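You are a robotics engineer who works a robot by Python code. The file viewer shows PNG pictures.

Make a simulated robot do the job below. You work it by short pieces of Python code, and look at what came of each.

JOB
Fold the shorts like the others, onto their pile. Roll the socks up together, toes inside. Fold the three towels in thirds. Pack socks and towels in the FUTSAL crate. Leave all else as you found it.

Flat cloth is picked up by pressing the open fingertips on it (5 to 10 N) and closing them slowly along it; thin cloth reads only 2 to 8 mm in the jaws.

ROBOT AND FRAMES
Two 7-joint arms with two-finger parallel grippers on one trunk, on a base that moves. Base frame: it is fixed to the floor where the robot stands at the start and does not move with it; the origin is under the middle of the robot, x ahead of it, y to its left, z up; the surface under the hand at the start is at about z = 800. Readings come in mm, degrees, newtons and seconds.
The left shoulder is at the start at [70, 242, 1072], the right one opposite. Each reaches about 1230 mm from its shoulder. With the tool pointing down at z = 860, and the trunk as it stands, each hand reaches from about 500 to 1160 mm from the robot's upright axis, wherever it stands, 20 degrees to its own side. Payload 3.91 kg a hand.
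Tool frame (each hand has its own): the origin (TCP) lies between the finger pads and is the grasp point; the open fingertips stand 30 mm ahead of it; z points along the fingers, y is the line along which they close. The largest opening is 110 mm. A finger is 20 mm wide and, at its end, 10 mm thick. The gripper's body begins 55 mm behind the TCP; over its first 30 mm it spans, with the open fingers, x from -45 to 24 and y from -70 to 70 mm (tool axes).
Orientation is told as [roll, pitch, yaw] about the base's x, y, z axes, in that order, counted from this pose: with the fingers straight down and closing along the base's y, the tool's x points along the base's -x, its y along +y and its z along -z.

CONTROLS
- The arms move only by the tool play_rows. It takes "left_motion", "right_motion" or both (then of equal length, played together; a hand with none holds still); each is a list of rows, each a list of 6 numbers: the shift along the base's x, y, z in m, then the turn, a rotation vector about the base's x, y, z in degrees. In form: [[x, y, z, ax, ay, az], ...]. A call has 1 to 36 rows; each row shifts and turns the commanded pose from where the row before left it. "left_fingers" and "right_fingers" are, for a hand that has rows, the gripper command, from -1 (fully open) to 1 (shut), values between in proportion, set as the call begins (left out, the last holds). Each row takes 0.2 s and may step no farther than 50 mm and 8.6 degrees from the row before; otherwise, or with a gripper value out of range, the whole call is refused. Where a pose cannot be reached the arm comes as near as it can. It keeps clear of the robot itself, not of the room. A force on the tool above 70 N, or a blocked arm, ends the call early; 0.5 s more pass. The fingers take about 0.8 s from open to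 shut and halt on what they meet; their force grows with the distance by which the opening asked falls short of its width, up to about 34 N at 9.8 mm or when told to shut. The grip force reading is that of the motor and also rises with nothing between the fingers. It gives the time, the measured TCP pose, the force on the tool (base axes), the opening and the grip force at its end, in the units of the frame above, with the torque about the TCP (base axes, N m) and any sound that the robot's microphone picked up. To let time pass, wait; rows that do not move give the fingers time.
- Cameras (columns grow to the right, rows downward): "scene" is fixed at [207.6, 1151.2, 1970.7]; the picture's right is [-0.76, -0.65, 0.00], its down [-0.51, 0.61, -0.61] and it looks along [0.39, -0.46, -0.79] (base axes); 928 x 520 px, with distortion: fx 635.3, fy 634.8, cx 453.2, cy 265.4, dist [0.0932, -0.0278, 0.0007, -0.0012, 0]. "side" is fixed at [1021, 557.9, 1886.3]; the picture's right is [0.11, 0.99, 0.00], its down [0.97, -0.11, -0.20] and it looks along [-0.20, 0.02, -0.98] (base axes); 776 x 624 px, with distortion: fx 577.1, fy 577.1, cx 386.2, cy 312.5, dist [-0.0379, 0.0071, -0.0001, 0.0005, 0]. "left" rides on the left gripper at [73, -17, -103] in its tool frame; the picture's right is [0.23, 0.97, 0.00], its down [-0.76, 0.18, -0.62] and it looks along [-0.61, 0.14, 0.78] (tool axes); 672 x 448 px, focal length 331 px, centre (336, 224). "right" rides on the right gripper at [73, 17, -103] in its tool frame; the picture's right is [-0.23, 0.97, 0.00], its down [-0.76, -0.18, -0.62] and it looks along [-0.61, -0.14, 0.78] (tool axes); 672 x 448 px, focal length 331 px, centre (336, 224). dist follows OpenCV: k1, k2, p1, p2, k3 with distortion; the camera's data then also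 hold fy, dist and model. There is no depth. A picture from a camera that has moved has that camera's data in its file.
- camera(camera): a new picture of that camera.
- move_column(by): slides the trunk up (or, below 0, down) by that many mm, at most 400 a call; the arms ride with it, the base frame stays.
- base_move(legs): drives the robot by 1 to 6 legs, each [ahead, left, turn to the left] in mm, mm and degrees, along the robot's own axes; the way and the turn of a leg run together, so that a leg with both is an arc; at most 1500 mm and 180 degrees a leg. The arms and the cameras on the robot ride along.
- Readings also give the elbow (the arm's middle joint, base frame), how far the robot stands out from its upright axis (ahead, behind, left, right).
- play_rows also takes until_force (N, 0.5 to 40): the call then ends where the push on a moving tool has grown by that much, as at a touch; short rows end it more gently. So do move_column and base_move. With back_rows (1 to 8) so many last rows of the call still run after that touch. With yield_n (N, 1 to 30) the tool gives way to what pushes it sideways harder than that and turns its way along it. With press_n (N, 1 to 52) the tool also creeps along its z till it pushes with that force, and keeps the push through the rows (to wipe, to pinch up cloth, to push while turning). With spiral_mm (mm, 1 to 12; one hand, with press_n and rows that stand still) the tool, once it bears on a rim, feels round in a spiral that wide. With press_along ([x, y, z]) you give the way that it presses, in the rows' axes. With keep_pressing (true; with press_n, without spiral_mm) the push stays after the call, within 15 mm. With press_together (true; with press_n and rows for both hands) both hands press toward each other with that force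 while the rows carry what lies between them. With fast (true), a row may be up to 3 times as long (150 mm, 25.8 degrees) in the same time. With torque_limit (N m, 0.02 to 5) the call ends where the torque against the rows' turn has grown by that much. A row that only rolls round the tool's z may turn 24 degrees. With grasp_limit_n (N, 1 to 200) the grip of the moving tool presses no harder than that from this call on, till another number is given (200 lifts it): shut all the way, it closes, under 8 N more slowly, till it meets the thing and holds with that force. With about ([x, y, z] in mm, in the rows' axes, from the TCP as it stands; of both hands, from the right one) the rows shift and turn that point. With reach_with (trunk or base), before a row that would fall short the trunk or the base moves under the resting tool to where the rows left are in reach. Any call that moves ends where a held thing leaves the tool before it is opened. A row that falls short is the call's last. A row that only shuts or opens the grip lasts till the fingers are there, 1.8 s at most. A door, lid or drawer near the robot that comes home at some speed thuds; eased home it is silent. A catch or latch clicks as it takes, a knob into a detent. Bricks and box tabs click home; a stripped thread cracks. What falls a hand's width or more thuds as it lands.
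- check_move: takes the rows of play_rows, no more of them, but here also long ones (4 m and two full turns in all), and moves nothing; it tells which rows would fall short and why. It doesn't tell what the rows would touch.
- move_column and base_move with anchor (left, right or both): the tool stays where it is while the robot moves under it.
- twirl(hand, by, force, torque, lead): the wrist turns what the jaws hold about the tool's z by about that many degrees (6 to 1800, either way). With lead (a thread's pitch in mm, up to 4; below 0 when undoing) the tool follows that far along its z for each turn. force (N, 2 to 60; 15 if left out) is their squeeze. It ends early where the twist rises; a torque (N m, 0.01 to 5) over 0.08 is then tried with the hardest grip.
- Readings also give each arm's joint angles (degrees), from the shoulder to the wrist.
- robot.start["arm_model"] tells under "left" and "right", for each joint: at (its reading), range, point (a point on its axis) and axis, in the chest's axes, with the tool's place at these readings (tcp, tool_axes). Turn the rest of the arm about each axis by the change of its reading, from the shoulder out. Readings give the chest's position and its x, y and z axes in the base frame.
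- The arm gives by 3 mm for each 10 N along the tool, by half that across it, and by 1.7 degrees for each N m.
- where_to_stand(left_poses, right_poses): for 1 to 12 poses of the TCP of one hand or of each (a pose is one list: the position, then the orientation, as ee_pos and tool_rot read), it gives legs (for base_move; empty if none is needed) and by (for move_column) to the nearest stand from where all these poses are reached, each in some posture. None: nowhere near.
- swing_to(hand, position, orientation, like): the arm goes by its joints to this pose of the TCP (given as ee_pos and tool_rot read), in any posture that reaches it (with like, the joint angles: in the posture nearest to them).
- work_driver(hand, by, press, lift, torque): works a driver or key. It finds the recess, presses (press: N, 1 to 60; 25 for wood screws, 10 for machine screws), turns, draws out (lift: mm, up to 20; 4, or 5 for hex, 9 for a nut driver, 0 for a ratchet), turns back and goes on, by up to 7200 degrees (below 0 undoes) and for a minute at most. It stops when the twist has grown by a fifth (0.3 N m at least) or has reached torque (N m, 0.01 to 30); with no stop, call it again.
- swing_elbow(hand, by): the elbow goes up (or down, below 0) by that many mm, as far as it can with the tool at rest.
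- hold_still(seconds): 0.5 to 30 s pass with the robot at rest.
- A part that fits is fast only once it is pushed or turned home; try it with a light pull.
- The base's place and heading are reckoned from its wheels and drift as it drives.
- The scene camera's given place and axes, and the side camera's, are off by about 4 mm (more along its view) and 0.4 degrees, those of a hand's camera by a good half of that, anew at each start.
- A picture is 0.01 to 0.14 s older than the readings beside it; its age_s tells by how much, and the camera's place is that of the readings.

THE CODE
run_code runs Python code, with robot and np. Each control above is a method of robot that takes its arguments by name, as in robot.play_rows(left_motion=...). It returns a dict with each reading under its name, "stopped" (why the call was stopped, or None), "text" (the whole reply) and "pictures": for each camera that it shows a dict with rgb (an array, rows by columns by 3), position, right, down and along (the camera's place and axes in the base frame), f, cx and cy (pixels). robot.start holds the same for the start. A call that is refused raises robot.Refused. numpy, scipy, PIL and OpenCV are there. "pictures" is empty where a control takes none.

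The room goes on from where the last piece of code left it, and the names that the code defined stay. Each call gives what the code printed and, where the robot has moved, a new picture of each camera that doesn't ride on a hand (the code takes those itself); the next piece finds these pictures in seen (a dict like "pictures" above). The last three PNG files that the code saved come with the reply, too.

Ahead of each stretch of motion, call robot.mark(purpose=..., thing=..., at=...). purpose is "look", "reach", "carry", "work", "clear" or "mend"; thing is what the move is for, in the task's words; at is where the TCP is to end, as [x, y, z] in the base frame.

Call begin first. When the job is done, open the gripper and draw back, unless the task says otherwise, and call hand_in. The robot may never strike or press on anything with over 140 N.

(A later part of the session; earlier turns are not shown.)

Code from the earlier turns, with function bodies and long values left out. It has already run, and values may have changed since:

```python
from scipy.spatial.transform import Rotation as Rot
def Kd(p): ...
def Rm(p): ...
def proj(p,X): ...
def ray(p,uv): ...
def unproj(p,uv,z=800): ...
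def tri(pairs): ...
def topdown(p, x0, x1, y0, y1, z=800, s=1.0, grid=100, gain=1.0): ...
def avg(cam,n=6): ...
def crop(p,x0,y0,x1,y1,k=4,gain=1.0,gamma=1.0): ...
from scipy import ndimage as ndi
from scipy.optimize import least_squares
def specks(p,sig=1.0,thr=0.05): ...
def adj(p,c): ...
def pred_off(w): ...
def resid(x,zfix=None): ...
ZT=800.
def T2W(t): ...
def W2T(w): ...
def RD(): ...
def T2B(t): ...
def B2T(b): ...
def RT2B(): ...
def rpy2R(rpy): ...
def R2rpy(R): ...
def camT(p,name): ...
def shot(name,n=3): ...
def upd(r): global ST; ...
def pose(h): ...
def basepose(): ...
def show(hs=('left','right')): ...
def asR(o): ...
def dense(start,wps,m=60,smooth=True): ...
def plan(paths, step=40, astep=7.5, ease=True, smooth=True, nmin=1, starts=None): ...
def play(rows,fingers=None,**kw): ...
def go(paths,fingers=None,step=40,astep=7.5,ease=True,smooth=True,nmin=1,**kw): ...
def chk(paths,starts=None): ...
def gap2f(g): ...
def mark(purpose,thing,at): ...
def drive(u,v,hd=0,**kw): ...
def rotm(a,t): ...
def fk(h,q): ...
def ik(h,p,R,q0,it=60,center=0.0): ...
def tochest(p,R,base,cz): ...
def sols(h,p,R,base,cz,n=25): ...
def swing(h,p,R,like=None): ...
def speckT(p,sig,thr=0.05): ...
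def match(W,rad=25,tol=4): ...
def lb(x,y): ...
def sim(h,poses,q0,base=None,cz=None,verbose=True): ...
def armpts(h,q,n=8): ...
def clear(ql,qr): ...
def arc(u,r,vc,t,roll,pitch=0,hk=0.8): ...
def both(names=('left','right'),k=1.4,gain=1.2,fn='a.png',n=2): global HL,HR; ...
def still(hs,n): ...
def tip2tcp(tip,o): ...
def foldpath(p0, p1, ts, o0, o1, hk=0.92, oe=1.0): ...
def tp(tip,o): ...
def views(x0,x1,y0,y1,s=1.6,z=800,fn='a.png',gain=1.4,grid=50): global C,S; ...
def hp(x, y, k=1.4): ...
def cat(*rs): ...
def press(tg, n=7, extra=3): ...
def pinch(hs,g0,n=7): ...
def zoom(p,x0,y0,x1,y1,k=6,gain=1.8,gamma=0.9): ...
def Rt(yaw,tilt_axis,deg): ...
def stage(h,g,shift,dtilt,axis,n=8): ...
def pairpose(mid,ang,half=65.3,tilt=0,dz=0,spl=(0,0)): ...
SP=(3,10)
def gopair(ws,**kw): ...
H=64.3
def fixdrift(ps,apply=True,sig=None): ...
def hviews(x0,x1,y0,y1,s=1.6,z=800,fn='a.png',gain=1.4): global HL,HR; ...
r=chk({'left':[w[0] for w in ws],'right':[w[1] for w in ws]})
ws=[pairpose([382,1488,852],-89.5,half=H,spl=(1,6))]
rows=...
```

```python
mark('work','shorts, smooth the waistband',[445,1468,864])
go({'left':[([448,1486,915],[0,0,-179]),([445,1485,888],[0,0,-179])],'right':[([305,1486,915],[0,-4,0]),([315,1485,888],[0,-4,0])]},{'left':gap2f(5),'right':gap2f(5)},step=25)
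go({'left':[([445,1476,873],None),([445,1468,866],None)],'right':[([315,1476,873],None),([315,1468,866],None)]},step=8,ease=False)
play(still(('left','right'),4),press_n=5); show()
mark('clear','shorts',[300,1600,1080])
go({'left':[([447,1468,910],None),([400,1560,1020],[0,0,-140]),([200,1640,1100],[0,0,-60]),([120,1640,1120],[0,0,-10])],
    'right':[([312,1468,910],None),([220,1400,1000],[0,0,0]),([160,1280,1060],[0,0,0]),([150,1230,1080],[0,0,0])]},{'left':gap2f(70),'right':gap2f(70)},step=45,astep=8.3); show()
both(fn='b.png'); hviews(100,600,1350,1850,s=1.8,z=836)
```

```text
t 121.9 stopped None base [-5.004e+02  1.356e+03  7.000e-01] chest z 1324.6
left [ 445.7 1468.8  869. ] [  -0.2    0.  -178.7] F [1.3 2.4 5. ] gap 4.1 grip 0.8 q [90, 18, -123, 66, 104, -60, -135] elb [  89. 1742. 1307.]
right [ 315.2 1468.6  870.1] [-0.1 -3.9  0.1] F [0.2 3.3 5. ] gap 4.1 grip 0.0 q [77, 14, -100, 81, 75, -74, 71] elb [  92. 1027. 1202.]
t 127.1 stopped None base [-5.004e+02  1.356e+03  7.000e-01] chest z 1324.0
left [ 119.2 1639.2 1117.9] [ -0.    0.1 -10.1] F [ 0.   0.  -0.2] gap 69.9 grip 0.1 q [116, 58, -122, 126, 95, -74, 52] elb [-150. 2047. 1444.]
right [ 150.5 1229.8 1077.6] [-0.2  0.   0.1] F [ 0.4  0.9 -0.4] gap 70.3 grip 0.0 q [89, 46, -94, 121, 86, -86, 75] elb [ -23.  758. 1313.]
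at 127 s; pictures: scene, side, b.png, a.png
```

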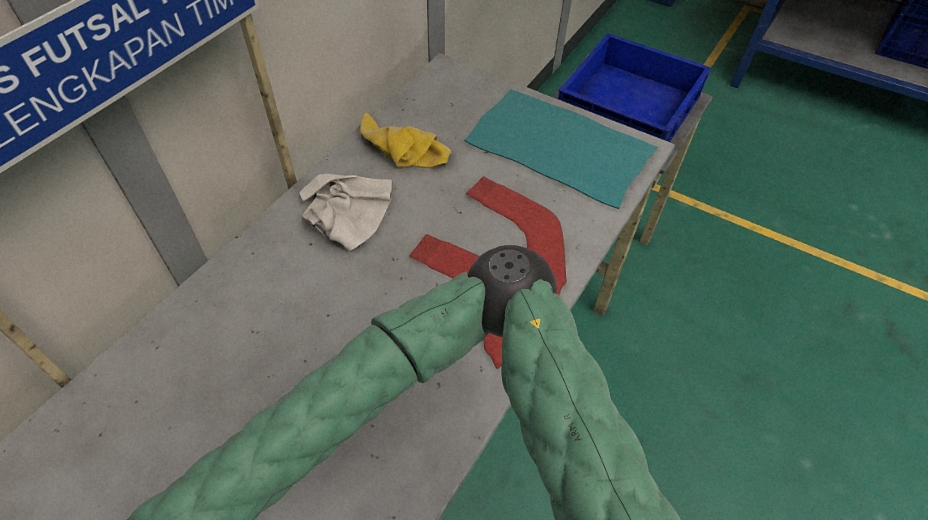

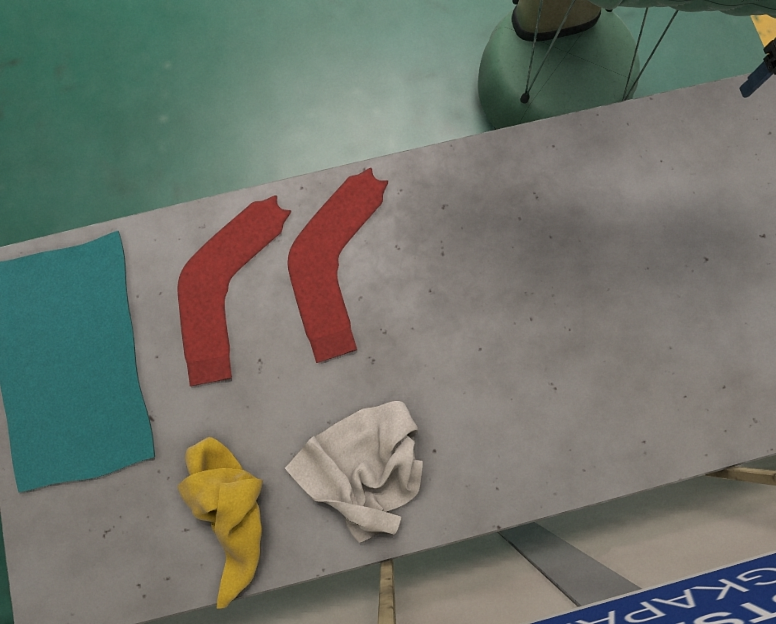

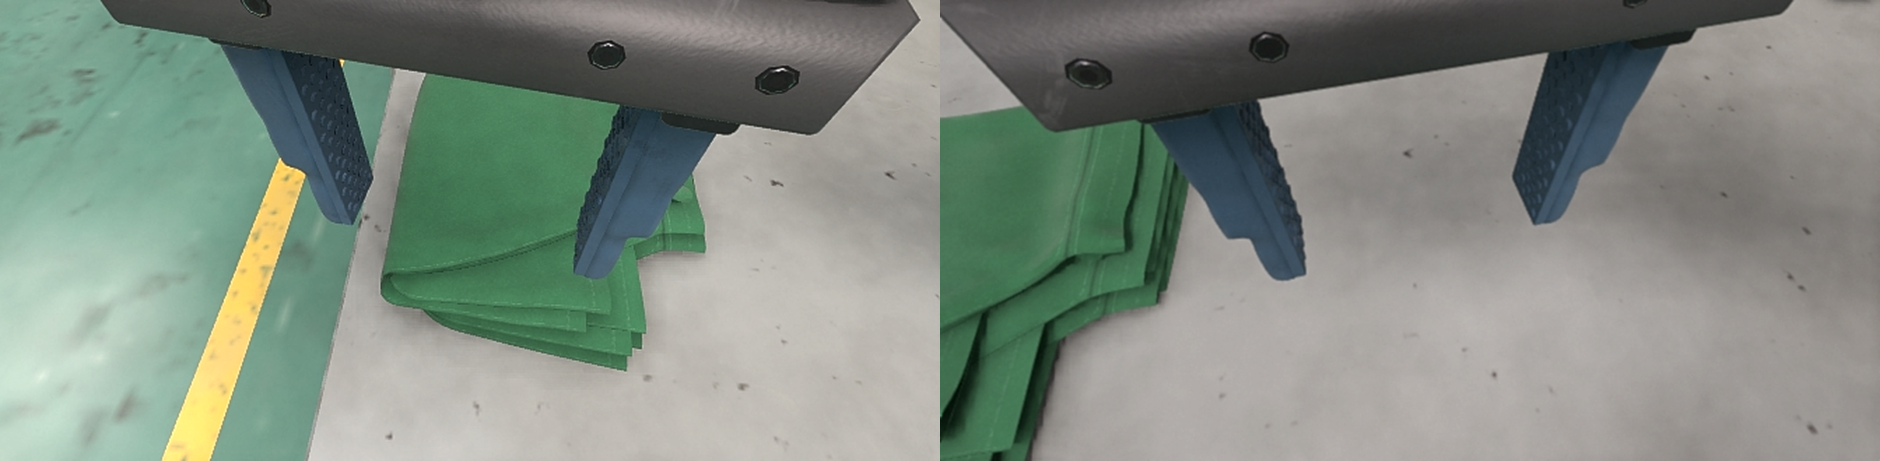

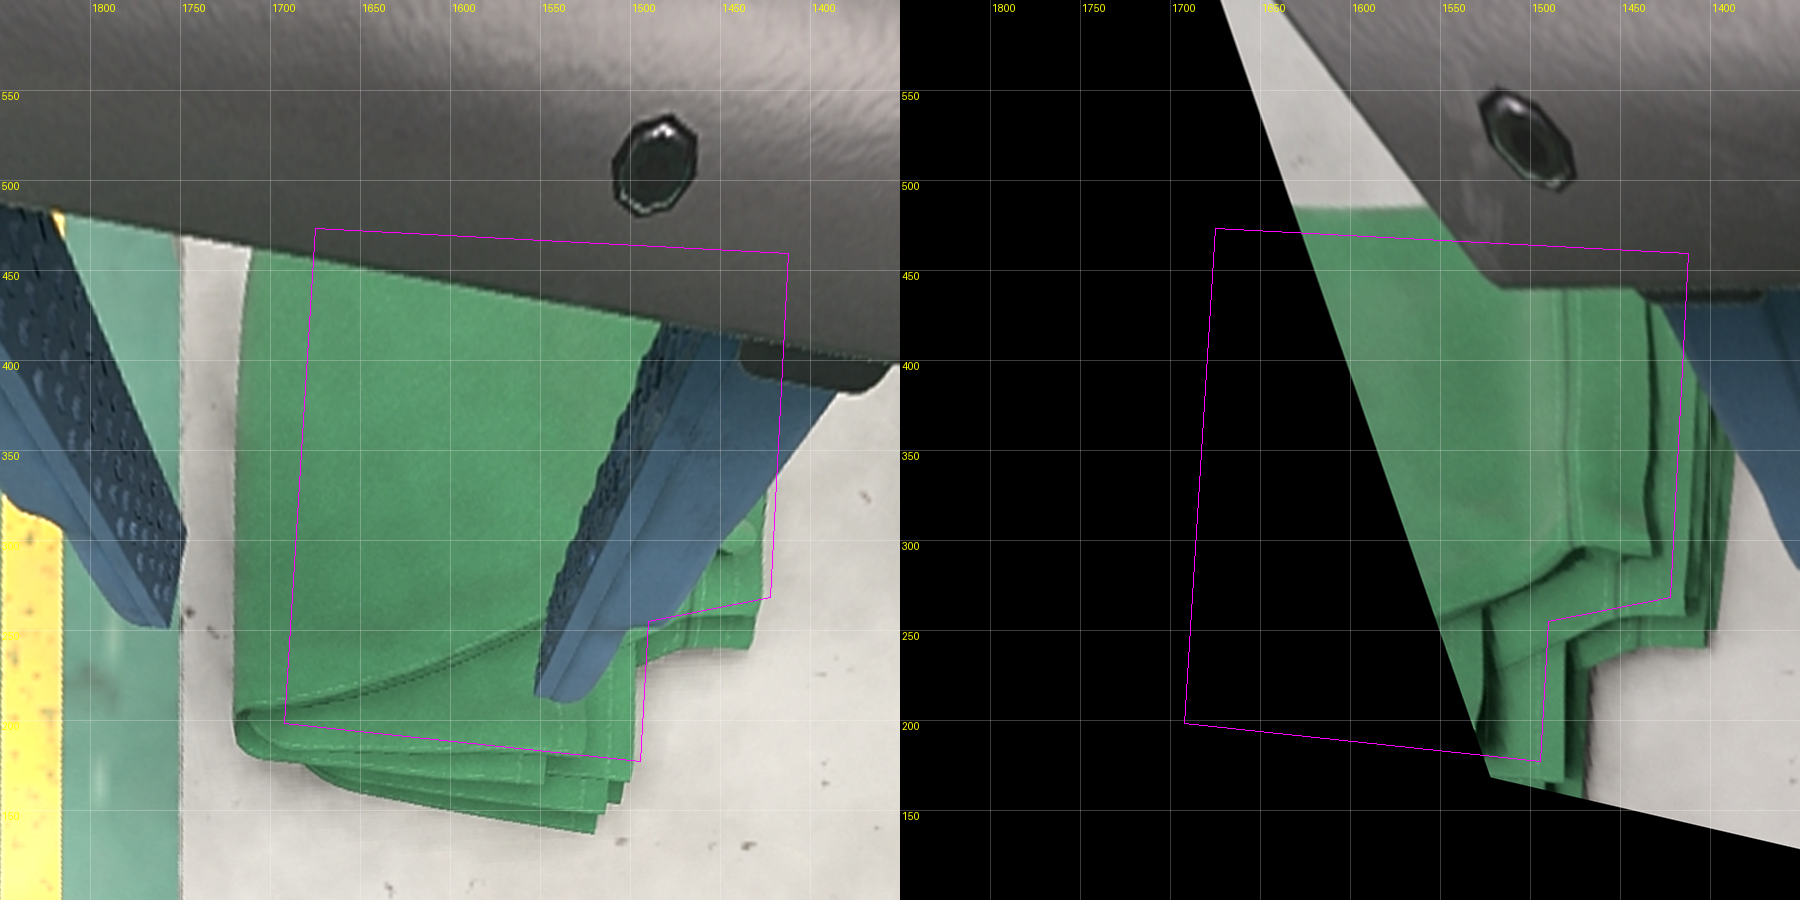

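```python
OUT=None
def redmask(p,x0,x1,y0,y1,s=2,z=802):
    a=np.array(topdown(p,x0,x1,y0,y1,s=s,z=z,grid=0)).astype(float)
    return (a[...,0]>1.5*a[...,1])&(a[...,0]>50)
S=shot('side',8)
topdown(S,0,420,120,640,s=3,z=802,gain=1.4,grid=20).save('a.png')
m=redmask(S,0,420,120,640); lab,n=ndi.label(m)
pts=[np.c_[420-np.nonzero(lab==i)[0]/2,640-np.nonzero(lab==i)[1]/2] for i in range(1,n+1) if (lab==i).sum()>5000]
pts.sort(key=lambda p:-p[:,1].mean())
for p in pts:
    c=p.mean(0); w,v=np.linalg.eigh(np.cov((p-c).T)); d=v[:,1]*np.sign(v[0,1]); print(len(p)/4,c.round(1),np.degrees(np.arctan2(d[1],d[0])).round(2))
tp0,tR,pp,ax=fk('right',[0,12,0,90,0,0,0]); print(tp0.round(),tR.round(2))
def Rspin(phi,yaw=0,dip=0):  # tool z along +u; phi=0: camera up, closing along v
    R=np.array([[0,0,1],[0,-1,0],[1,0,0.]])
    return Rot.from_euler('z',yaw,degrees=True).as_matrix()@Rot.from_euler('y',dip,degrees=True).as_matrix()@Rot.from_euler('x',phi,degrees=True).as_matrix()@R
print(np.linalg.det(Rspin(0)))
base=[-560,600,-25]
for cz in (1324,1360):
  for v in (450,350,250,150):
    best=[]
    for q0 in ([0,10,0,90,0,10,0],[0,10,20,90,0,-10,0],[0,0,25,90,90,10,-90],[0,25,25,90,-90,10,90]):
        pc,Rc=tochest([47,v,842],Rspin(0),base,cz)
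        # posture with the forearm as near as can be along the tool
        f=lambda q:np.r_[(fk('right',q)[0]-pc)/2,Rot.from_matrix(fk('right',q)[1]@Rc.T).as_rotvec()*100,q[5]*0.05]
        s=least_squares(f,q0); best.append((abs(s.x[5]),s.x))
    best.sort(key=lambda b:b[0]); print(cz,v,best[0][1].round(1),(fk('right',best[0][1])[2][3]+[0,0,cz]).round())
```

```text
35661.0 [188.3 462.7] -25.49
35693.75 [183.9 244.2] -32.48
[ 793. -364. -560.] [[ 0.01  0.    1.  ]
 [-0.2   0.98 -0.  ]
 [-0.98 -0.2   0.01]]
1.0
1324 450 [ -13.7   -6.5  -26.7  108.7    0.    -9.6 -191.9] [ -28. -167.  796.]
1324 350 [-8.600e+00  3.800e+00 -2.470e+01  1.098e+02  1.800e+02  1.090e+01
 -1.000e-01] [  19. -265.  784.]
1324 250 [  -3.9   14.5  -23.6  108.8    0.    -9.7 -168.5] [  64. -365.  795.]
1324 150 [ 4.000e-01  2.430e+01 -2.330e+01  1.056e+02  1.000e-01 -6.300e+00
 -1.577e+02] [ 104. -454.  825.]
1360 450 [-1.360e+01 -5.700e+00 -2.650e+01  1.049e+02  1.000e-01 -5.600e+00
 -1.911e+02] [ -27. -174.  831.]
1360 350 [-8.900e+00  4.000e+00 -2.470e+01  1.060e+02  1.000e-01 -6.700e+00
 -1.802e+02] [  16. -267.  821.]
1360 250 [-4.400e+00  1.380e+01 -2.360e+01  1.049e+02  1.000e-01 -5.600e+00
 -1.693e+02] [  59. -359.  830.]
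1360 150 [  -0.2   23.1  -23.3  101.8    0.2   -2.5 -159.2] [  98. -443.  856.]
at 127 s; pictures: a.png
```

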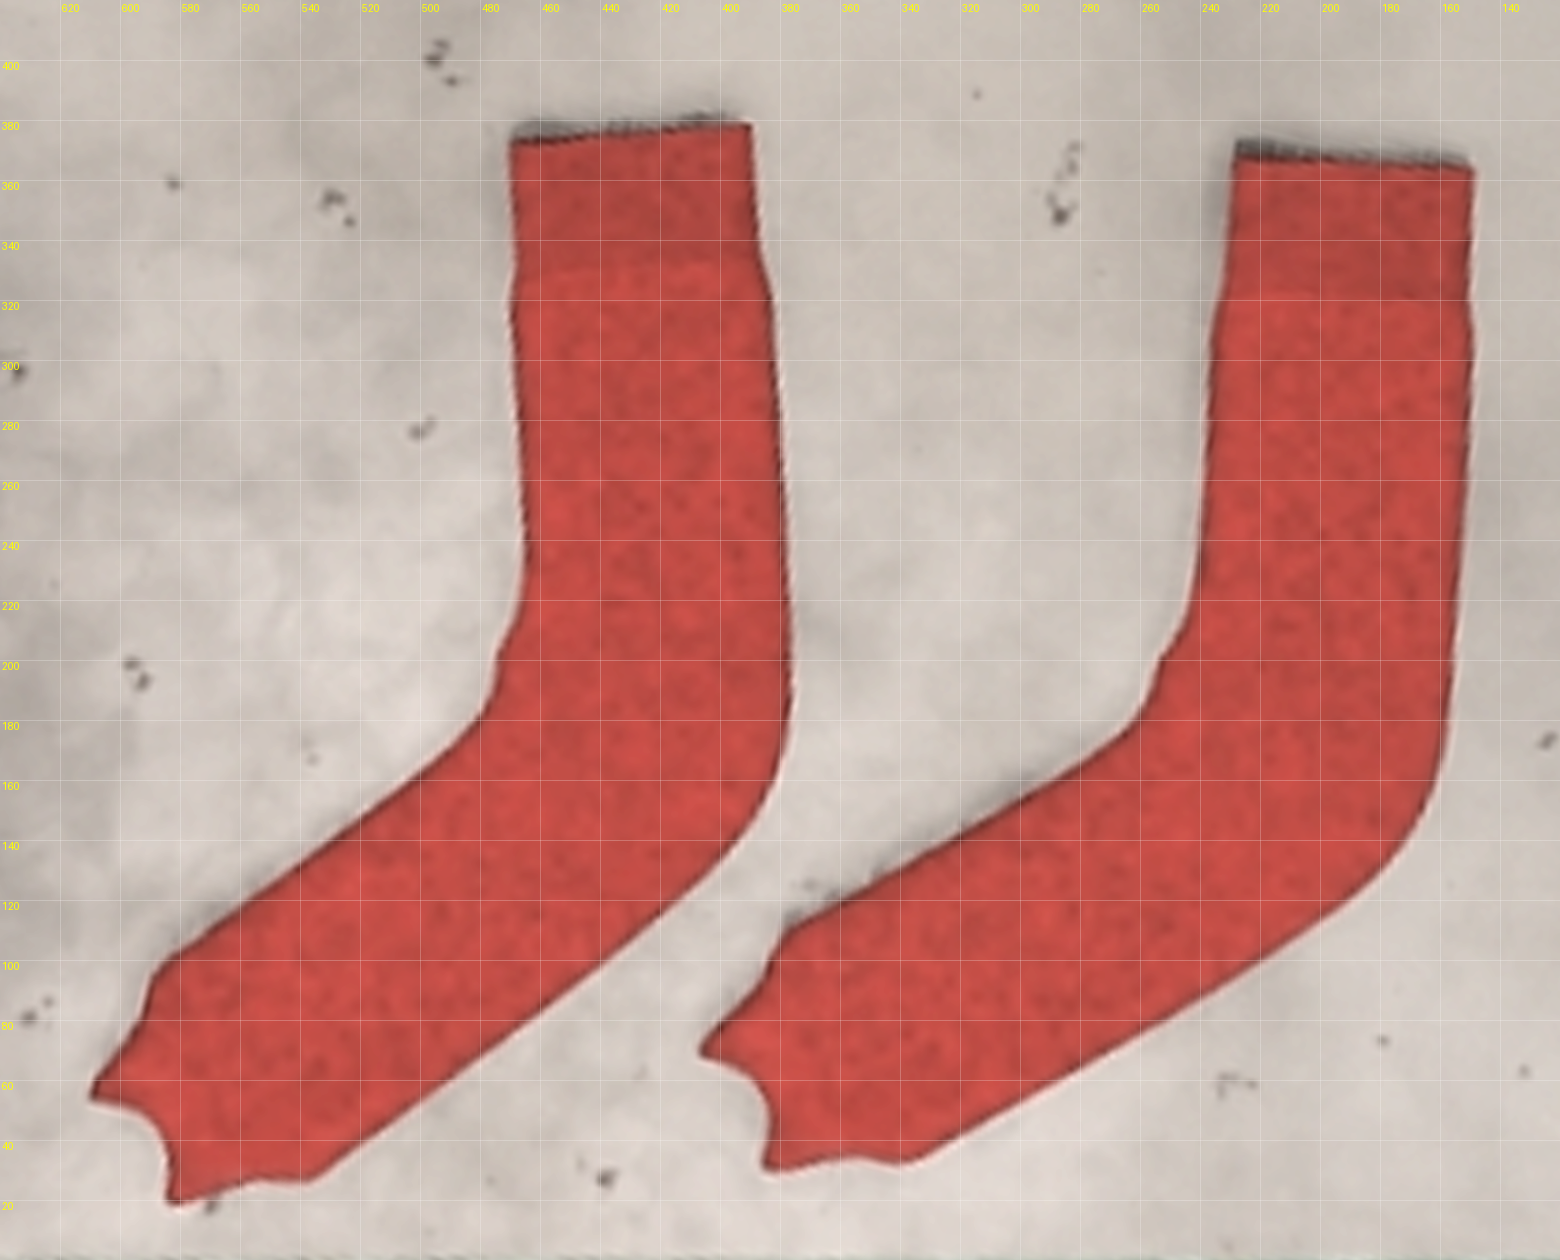

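```python
mark('reach','socks',[335,190,835])
drive(-530,610,-25); show()
HL=shot('left');HR=shot('right'); fixdrift([HL,HR]); fixdrift([HL,HR],False); show()
cB=np.array([183.9,244.2,0]); cA=np.array([188.3,462.7,0]); R7=Rot.from_euler('z',7.0,degrees=True).as_matrix()
B2A=lambda p:(np.asarray(p,float)-cB)@R7.T+cA
dirv=lambda a:np.array([np.cos(np.radians(a)),np.sin(np.radians(a)),0])
toeB=np.array([54,385,0.])-31*dirv(120.7); cuffB=np.array([366,189,0.])-30*dirv(-3)
print(toeB,cuffB,B2A(toeB),B2A(cuffB))
paths={'left':[(toeB+[20,60,960],[0,0,22]),(toeB+[0,0,880],[0,0,30.7]),(toeB+[0,0,848],[0,0,30.7])],
       'right':[(cuffB+[-40,5,960],[0,0,65]),(cuffB+[0,0,880],[0,0,87]),(cuffB+[0,0,848],[0,0,87])]}
r=chk(paths)
```

```text
t 131.7 stopped None base [-541.9  625.4  -24.7] chest z 1324.1
left [ 143.7  612.8 1118.4] [ -0.1   0.  -35.6] F [ 0.2 -0.1 -0.1] gap 69.9 grip 0.0 q [116, 58, -122, 126, 95, -74, 52] elb [  75. 1096. 1444.]
right [  -4.6  229.1 1078.2] [ -0.3  -0.1 -25.3] F [ 0.4  0.3 -0.7] gap 70.3 grip 0.1 q [89, 46, -94, 121, 86, -86, 75] elb [-364. -124. 1313.]
drift fix [  4.64 -23.1   -0.76] 42 med res 0.6
drift fix [-0.14 -0.18 -0.02] 46 med res 0.56
t 131.7 stopped None base [-536.9  614.2  -25.5] chest z 1324.1
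left [ 148.5  592.5 1118.4] [ -0.1   0.  -36.4] F [ 0.2 -0.1 -0.1] gap 69.9 grip 0.0 q [116, 58, -122, 126, 95, -74, 52] elb [  87. 1076. 1444.]
right [  -4.9  210.8 1078.2] [ -0.3  -0.1 -26.1] F [ 0.5  0.3 -0.7] gap 70.3 grip 0.1 q [89, 46, -94, 121, 86, -86, 75] elb [-369. -138. 1313.]
[ 69.82683046 358.34457958   0.        ] [336.04111396 190.57007869   0.        ] [ 61.1663896  562.09174092   0.        ] [345.84292046 428.01116565   0.        ]
every row is in reach
at 132 s; pictures: scene, side
```

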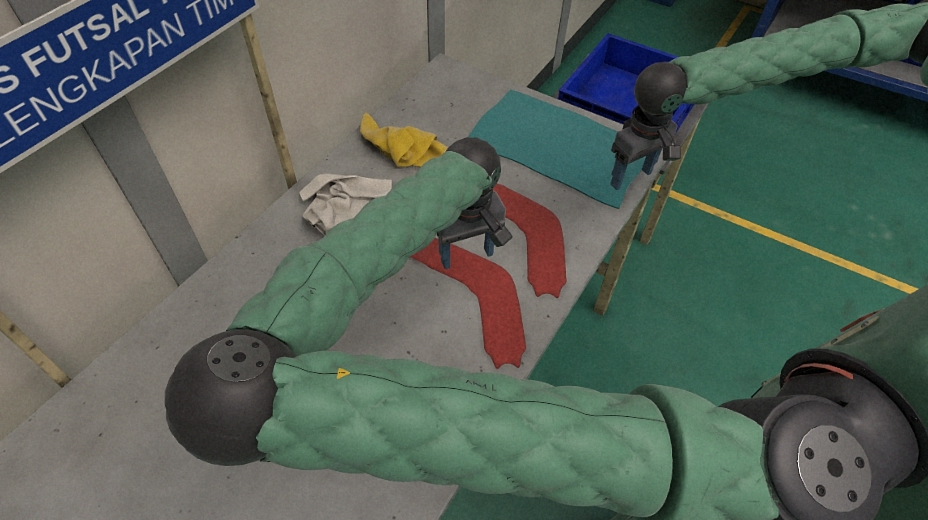

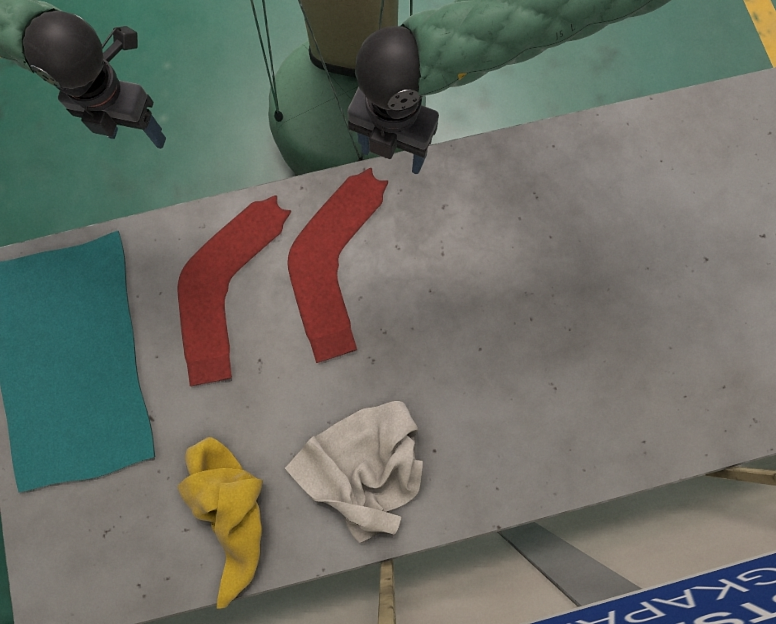

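```python
mark('reach','sock, toe and cuff',toeB+[0,0,833])
go(paths,{'left':gap2f(42),'right':gap2f(42)},step=45,astep=8.3)
press({'left':(toeB+[0,0,838],None),'right':(cuffB+[0,0,838],None)},6,3); show()
both(fn='b.png')
pinch(('left','right'),42,6); show(); both()
```

```text
t 137.2 stopped None base [-536.8  614.3  -25.4] chest z 1324.2
left [ 69.3 357.9 832.2] [-0.1  0.2 30.6] F [ 0.6 -0.3  7.2] gap 41.8 grip 0.2 q [90, 25, -124, 107, 78, -58, 142] elb [ 175.  766. 1302.]
right [336.3 191.  832.5] [-0.1  0.  87. ] F [ 0.4 -0.2  5. ] gap 42.2 grip 0.0 q [75, 12, -98, 54, 84, -72, -68] elb [-136.   76. 1184.]
t 140.3 stopped None base [-536.8  614.3  -25.4] chest z 1324.1
left [ 69.8 357.5 832.4] [ 0.1  0.  30.7] F [0.1 0.2 6.2] gap 3.3 grip 30.3 q [90, 25, -124, 107, 78, -58, 142] elb [ 175.  766. 1301.]
right [336.6 191.6 832.5] [ 0.   0.  86.9] F [0.5 0.  5.3] gap 3.7 grip 34.1 q [75, 12, -98, 54, 84, -72, -68] elb [-136.   77. 1184.]
at 140 s; pictures: scene, side, b.png, a.png
```

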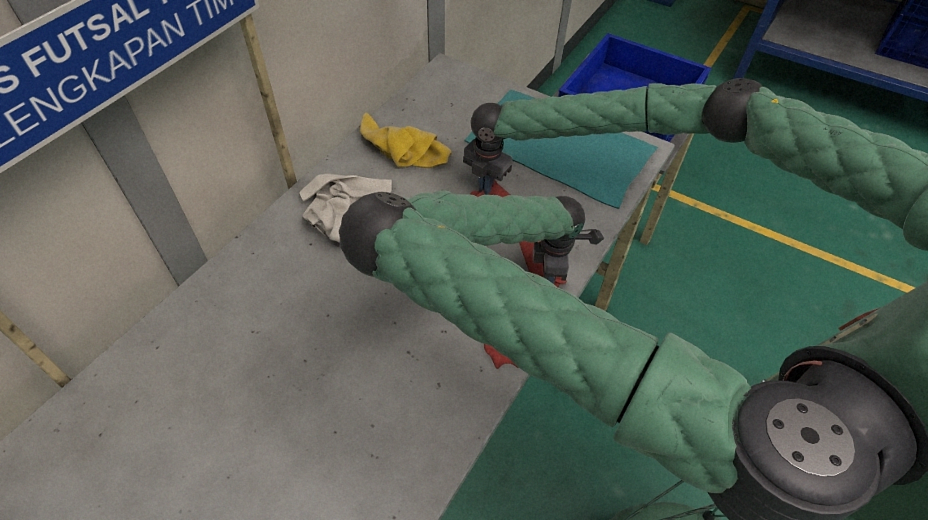

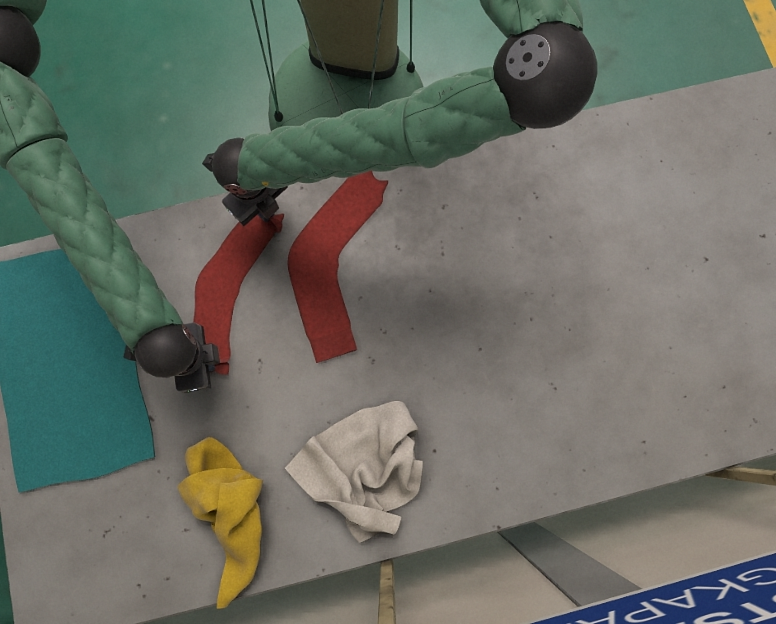

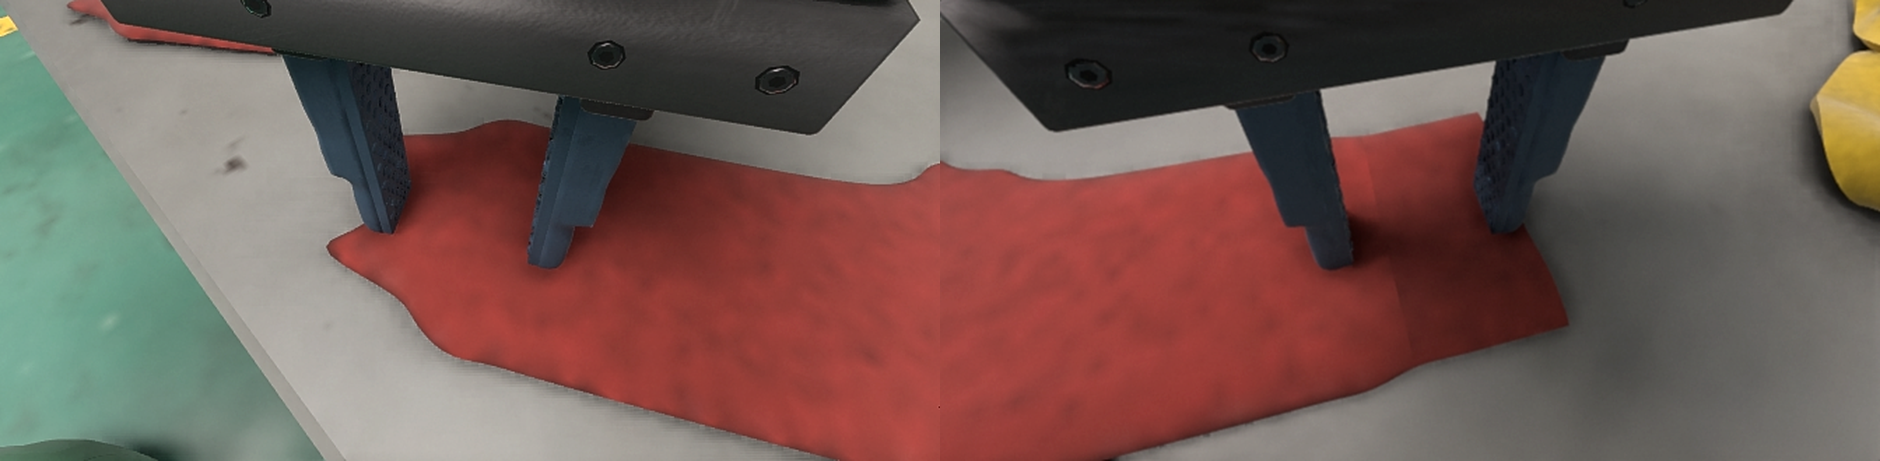

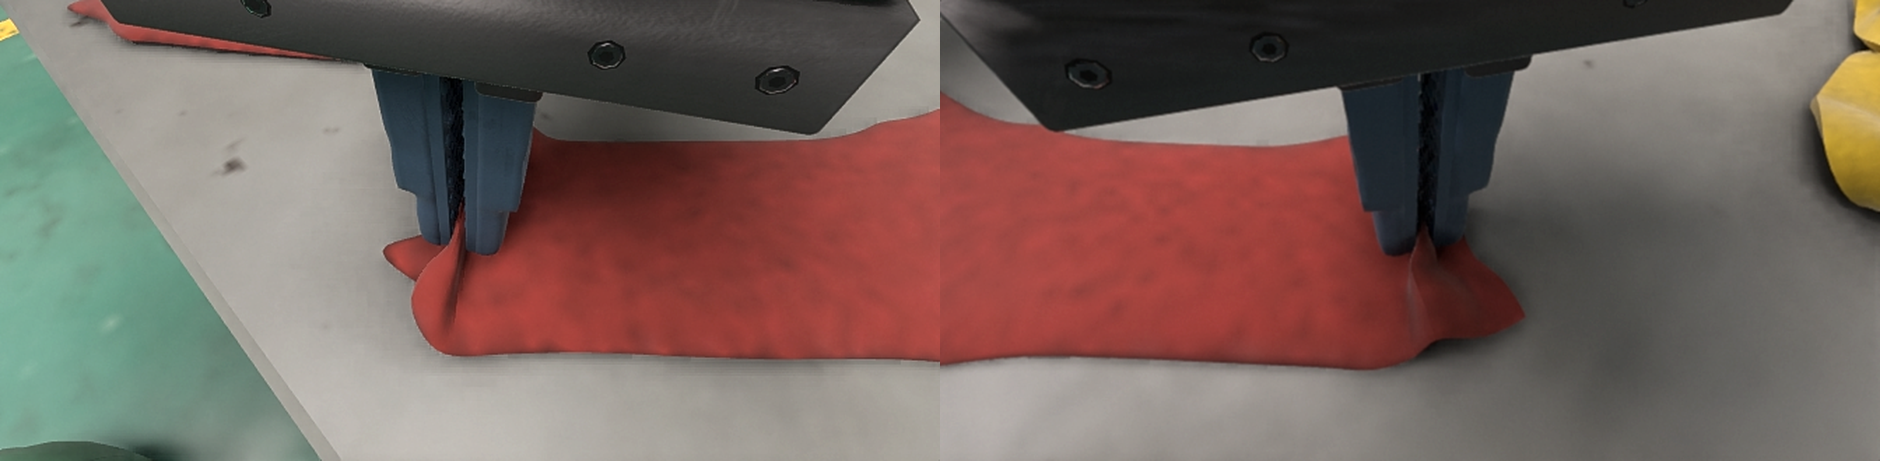

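```python
tT=B2A(toeB-19*dirv(120.7)); cT=B2A(cuffB-19*dirv(-3)); print(tT,cT)
L=[(toeB+[3,15,880],[0,0,31]),(toeB*0.35+tT*0.65+[-6,0,900],[0,0,35]),(tT+[-8,-18,872],[0,0,37.7]),(tT+[0,0,846],[0,0,37.7])]
R_=[(cuffB+[-3,18,880],[0,0,88]),(cuffB*0.35+cT*0.65+[0,0,900],[0,0,92]),(cT+[-2,-26,872],[0,0,94]),(cT+[0,0,846],[0,0,94])]
r=chk({'left':L,'right':R_})
if 'every row' in r['text']:
    mark('carry','sock onto the other sock',tT+[0,0,846])
    go({'left':L,'right':R_},step=24); show(); both(fn='b.png'); views(0,420,300,680,s=2.2)
```

```text
[ 72.78540336 547.05849379   0.        ] [326.88920351 426.68579265   0.        ]
every row is in reach
t 143.5 stopped None base [-536.8  614.3  -25.4] chest z 1324.3
left [ 72.6 547.8 843.7] [ 0.2  0.1 37.9] F [-0.2 -0.2  0. ] gap 3.3 grip 30.5 q [87, 48, -123, 122, 68, -62, 144] elb [ 146.  978. 1286.]
right [326.8 426.  843.6] [ 0.2  0.  94.3] F [ 0.1  0.2 -0.2] gap 3.7 grip 33.7 q [75, 1, -99, 61, 81, -74, -57] elb [ -89.  168. 1180.]
at 143 s; pictures: scene, side, b.png, a.png
```

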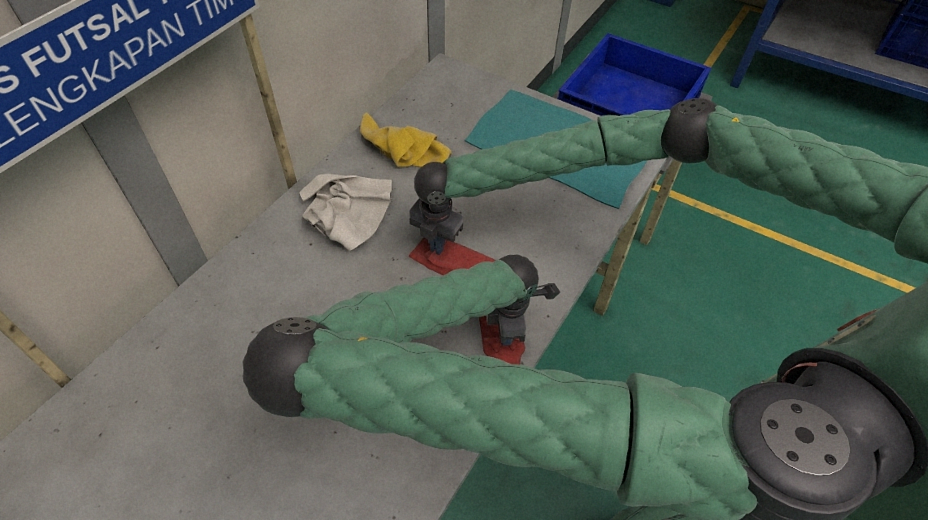

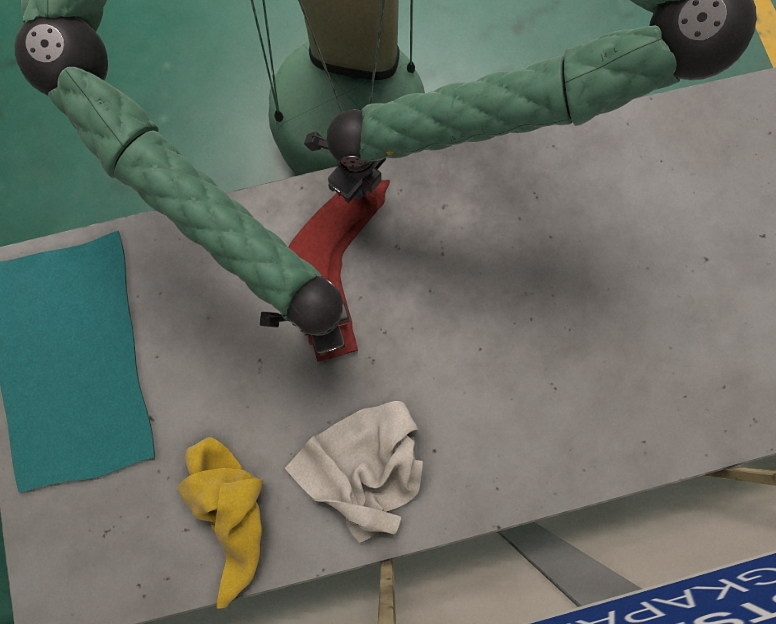

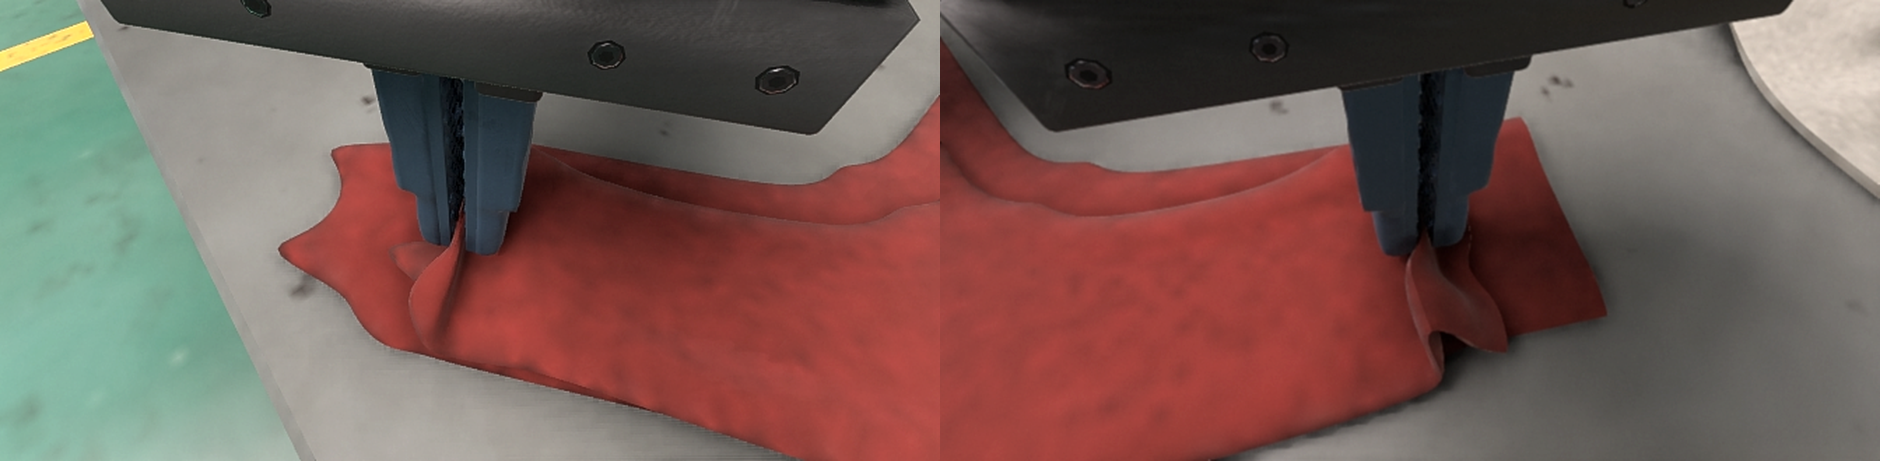

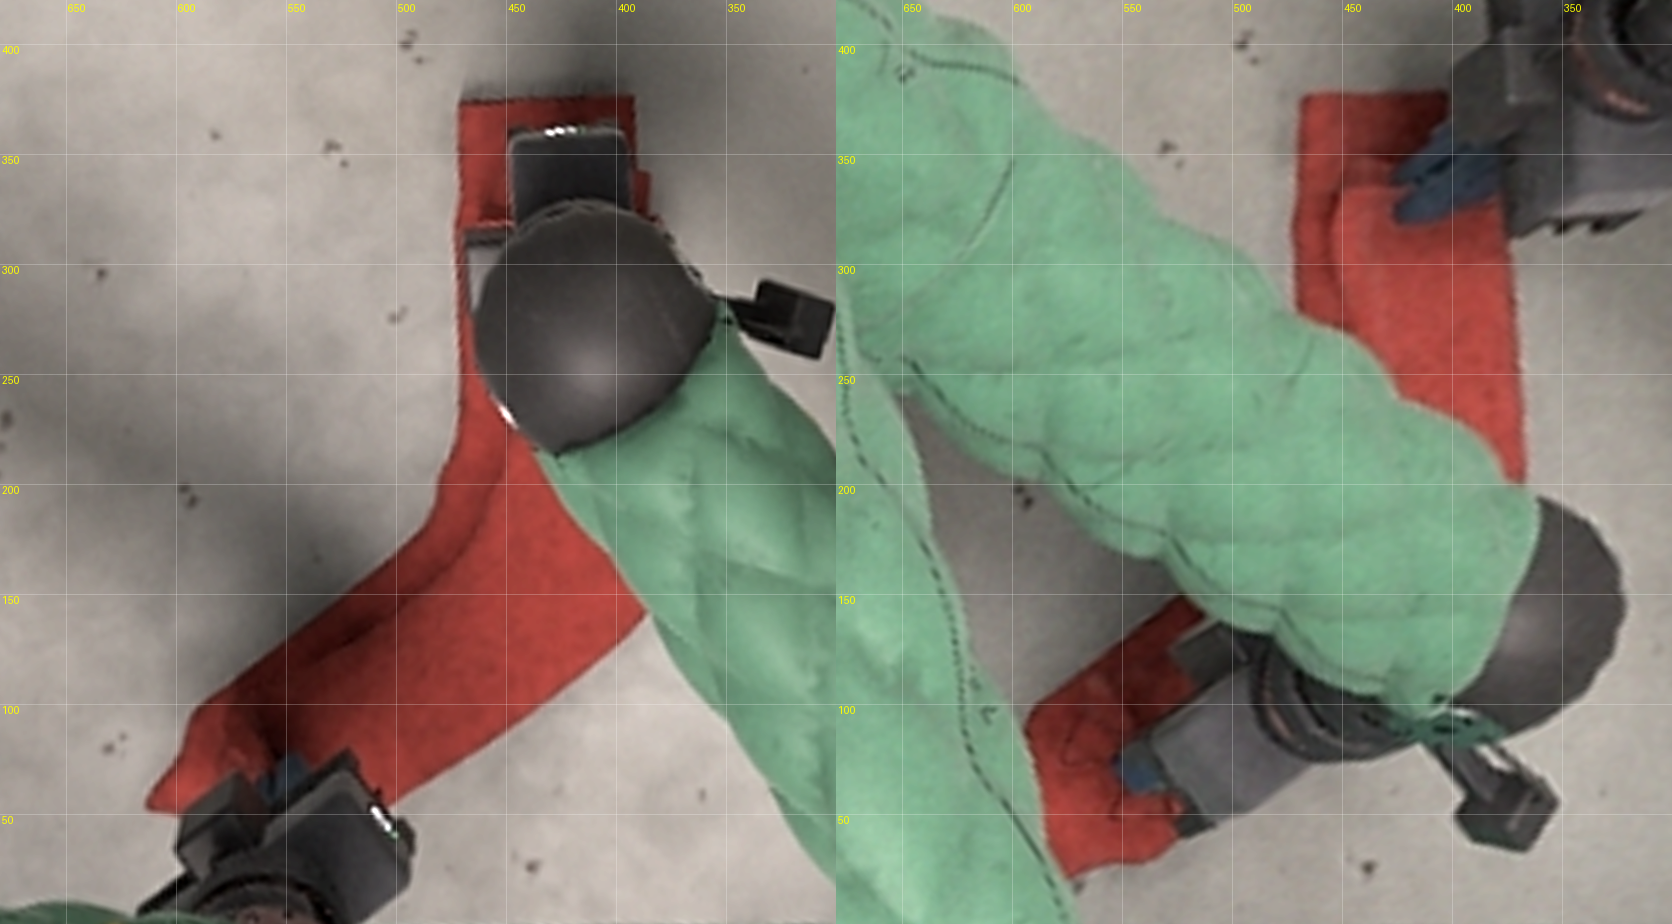

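```python
ch=(cT-tT)/np.linalg.norm(cT-tT); nn=np.array([-ch[1],ch[0],0]); print(nn)
mark('carry','sock onto the other sock',tT+[0,0,842])
go({'left':[(tT-7*ch+7*nn+[0,0,846],None),(tT-6*ch+3*nn+[0,0,843],None)],'right':[(cT+7*ch+7*nn+[0,0,846],None),(cT+6*ch+3*nn+[0,0,843],None)]},step=7,ease=False)
def edgepose(e,d,gap,out,thick,yaw,dz=0):
    d=np.asarray(d,float); ax=np.array([-d[1],d[0],0]); th=np.degrees(thick/(gap+7.))
    R=Rot.from_rotvec(ax*np.radians(th)).as_matrix()@rpy2R([0,0,yaw])
    c=np.array([e[0],e[1],ZT+thick/2+dz])+d*(out-gap/2)
    return tp(c,R)
dT=dirv(127.7); dC=dirv(4); eT=B2A([54,385,0]); eC=B2A([366,189,0])+dirv(94)*10
mark('reach','both socks, toes and cuffs',edgepose(eT,dT,54,7,5.6,37.7)[0])
rows=cat(still(('left','right'),1),plan({'left':[(tT+dT*10+[0,0,856],None),edgepose(eT,dT,54,7,5.6,37.7,20)],'right':[(cT+dC*12+[0,0,856],None),edgepose(eC,dC,54,7,5.6,94,20)]},step=10,ease=False))
play(rows,{'left':gap2f(54),'right':gap2f(54)}); show(); both(fn='b.png'); views(0,420,300,680,s=2.2)
```

```text
[0.42810884 0.90372718 0.        ]
t 147.2 stopped None base [-536.8  614.3  -25.5] chest z 1324.6
left [ 52.4 573.  852.7] [-5.6  0.2 37.3] F [ 0.4 -0.6 -0.1] gap 54.4 grip 0.0 q [86, 53, -122, 128, 59, -61, 147] elb [ 128. 1022. 1278.]
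right [357.3 438.3 853.1] [ 5.4 -0.1 93.9] F [ 0.4 -0.1 -0.2] gap 54.4 grip 0.0 q [75, -6, -98, 49, 85, -80, -64] elb [ -70.  224. 1181.]
at 147 s; pictures: scene, side, b.png, a.png
```

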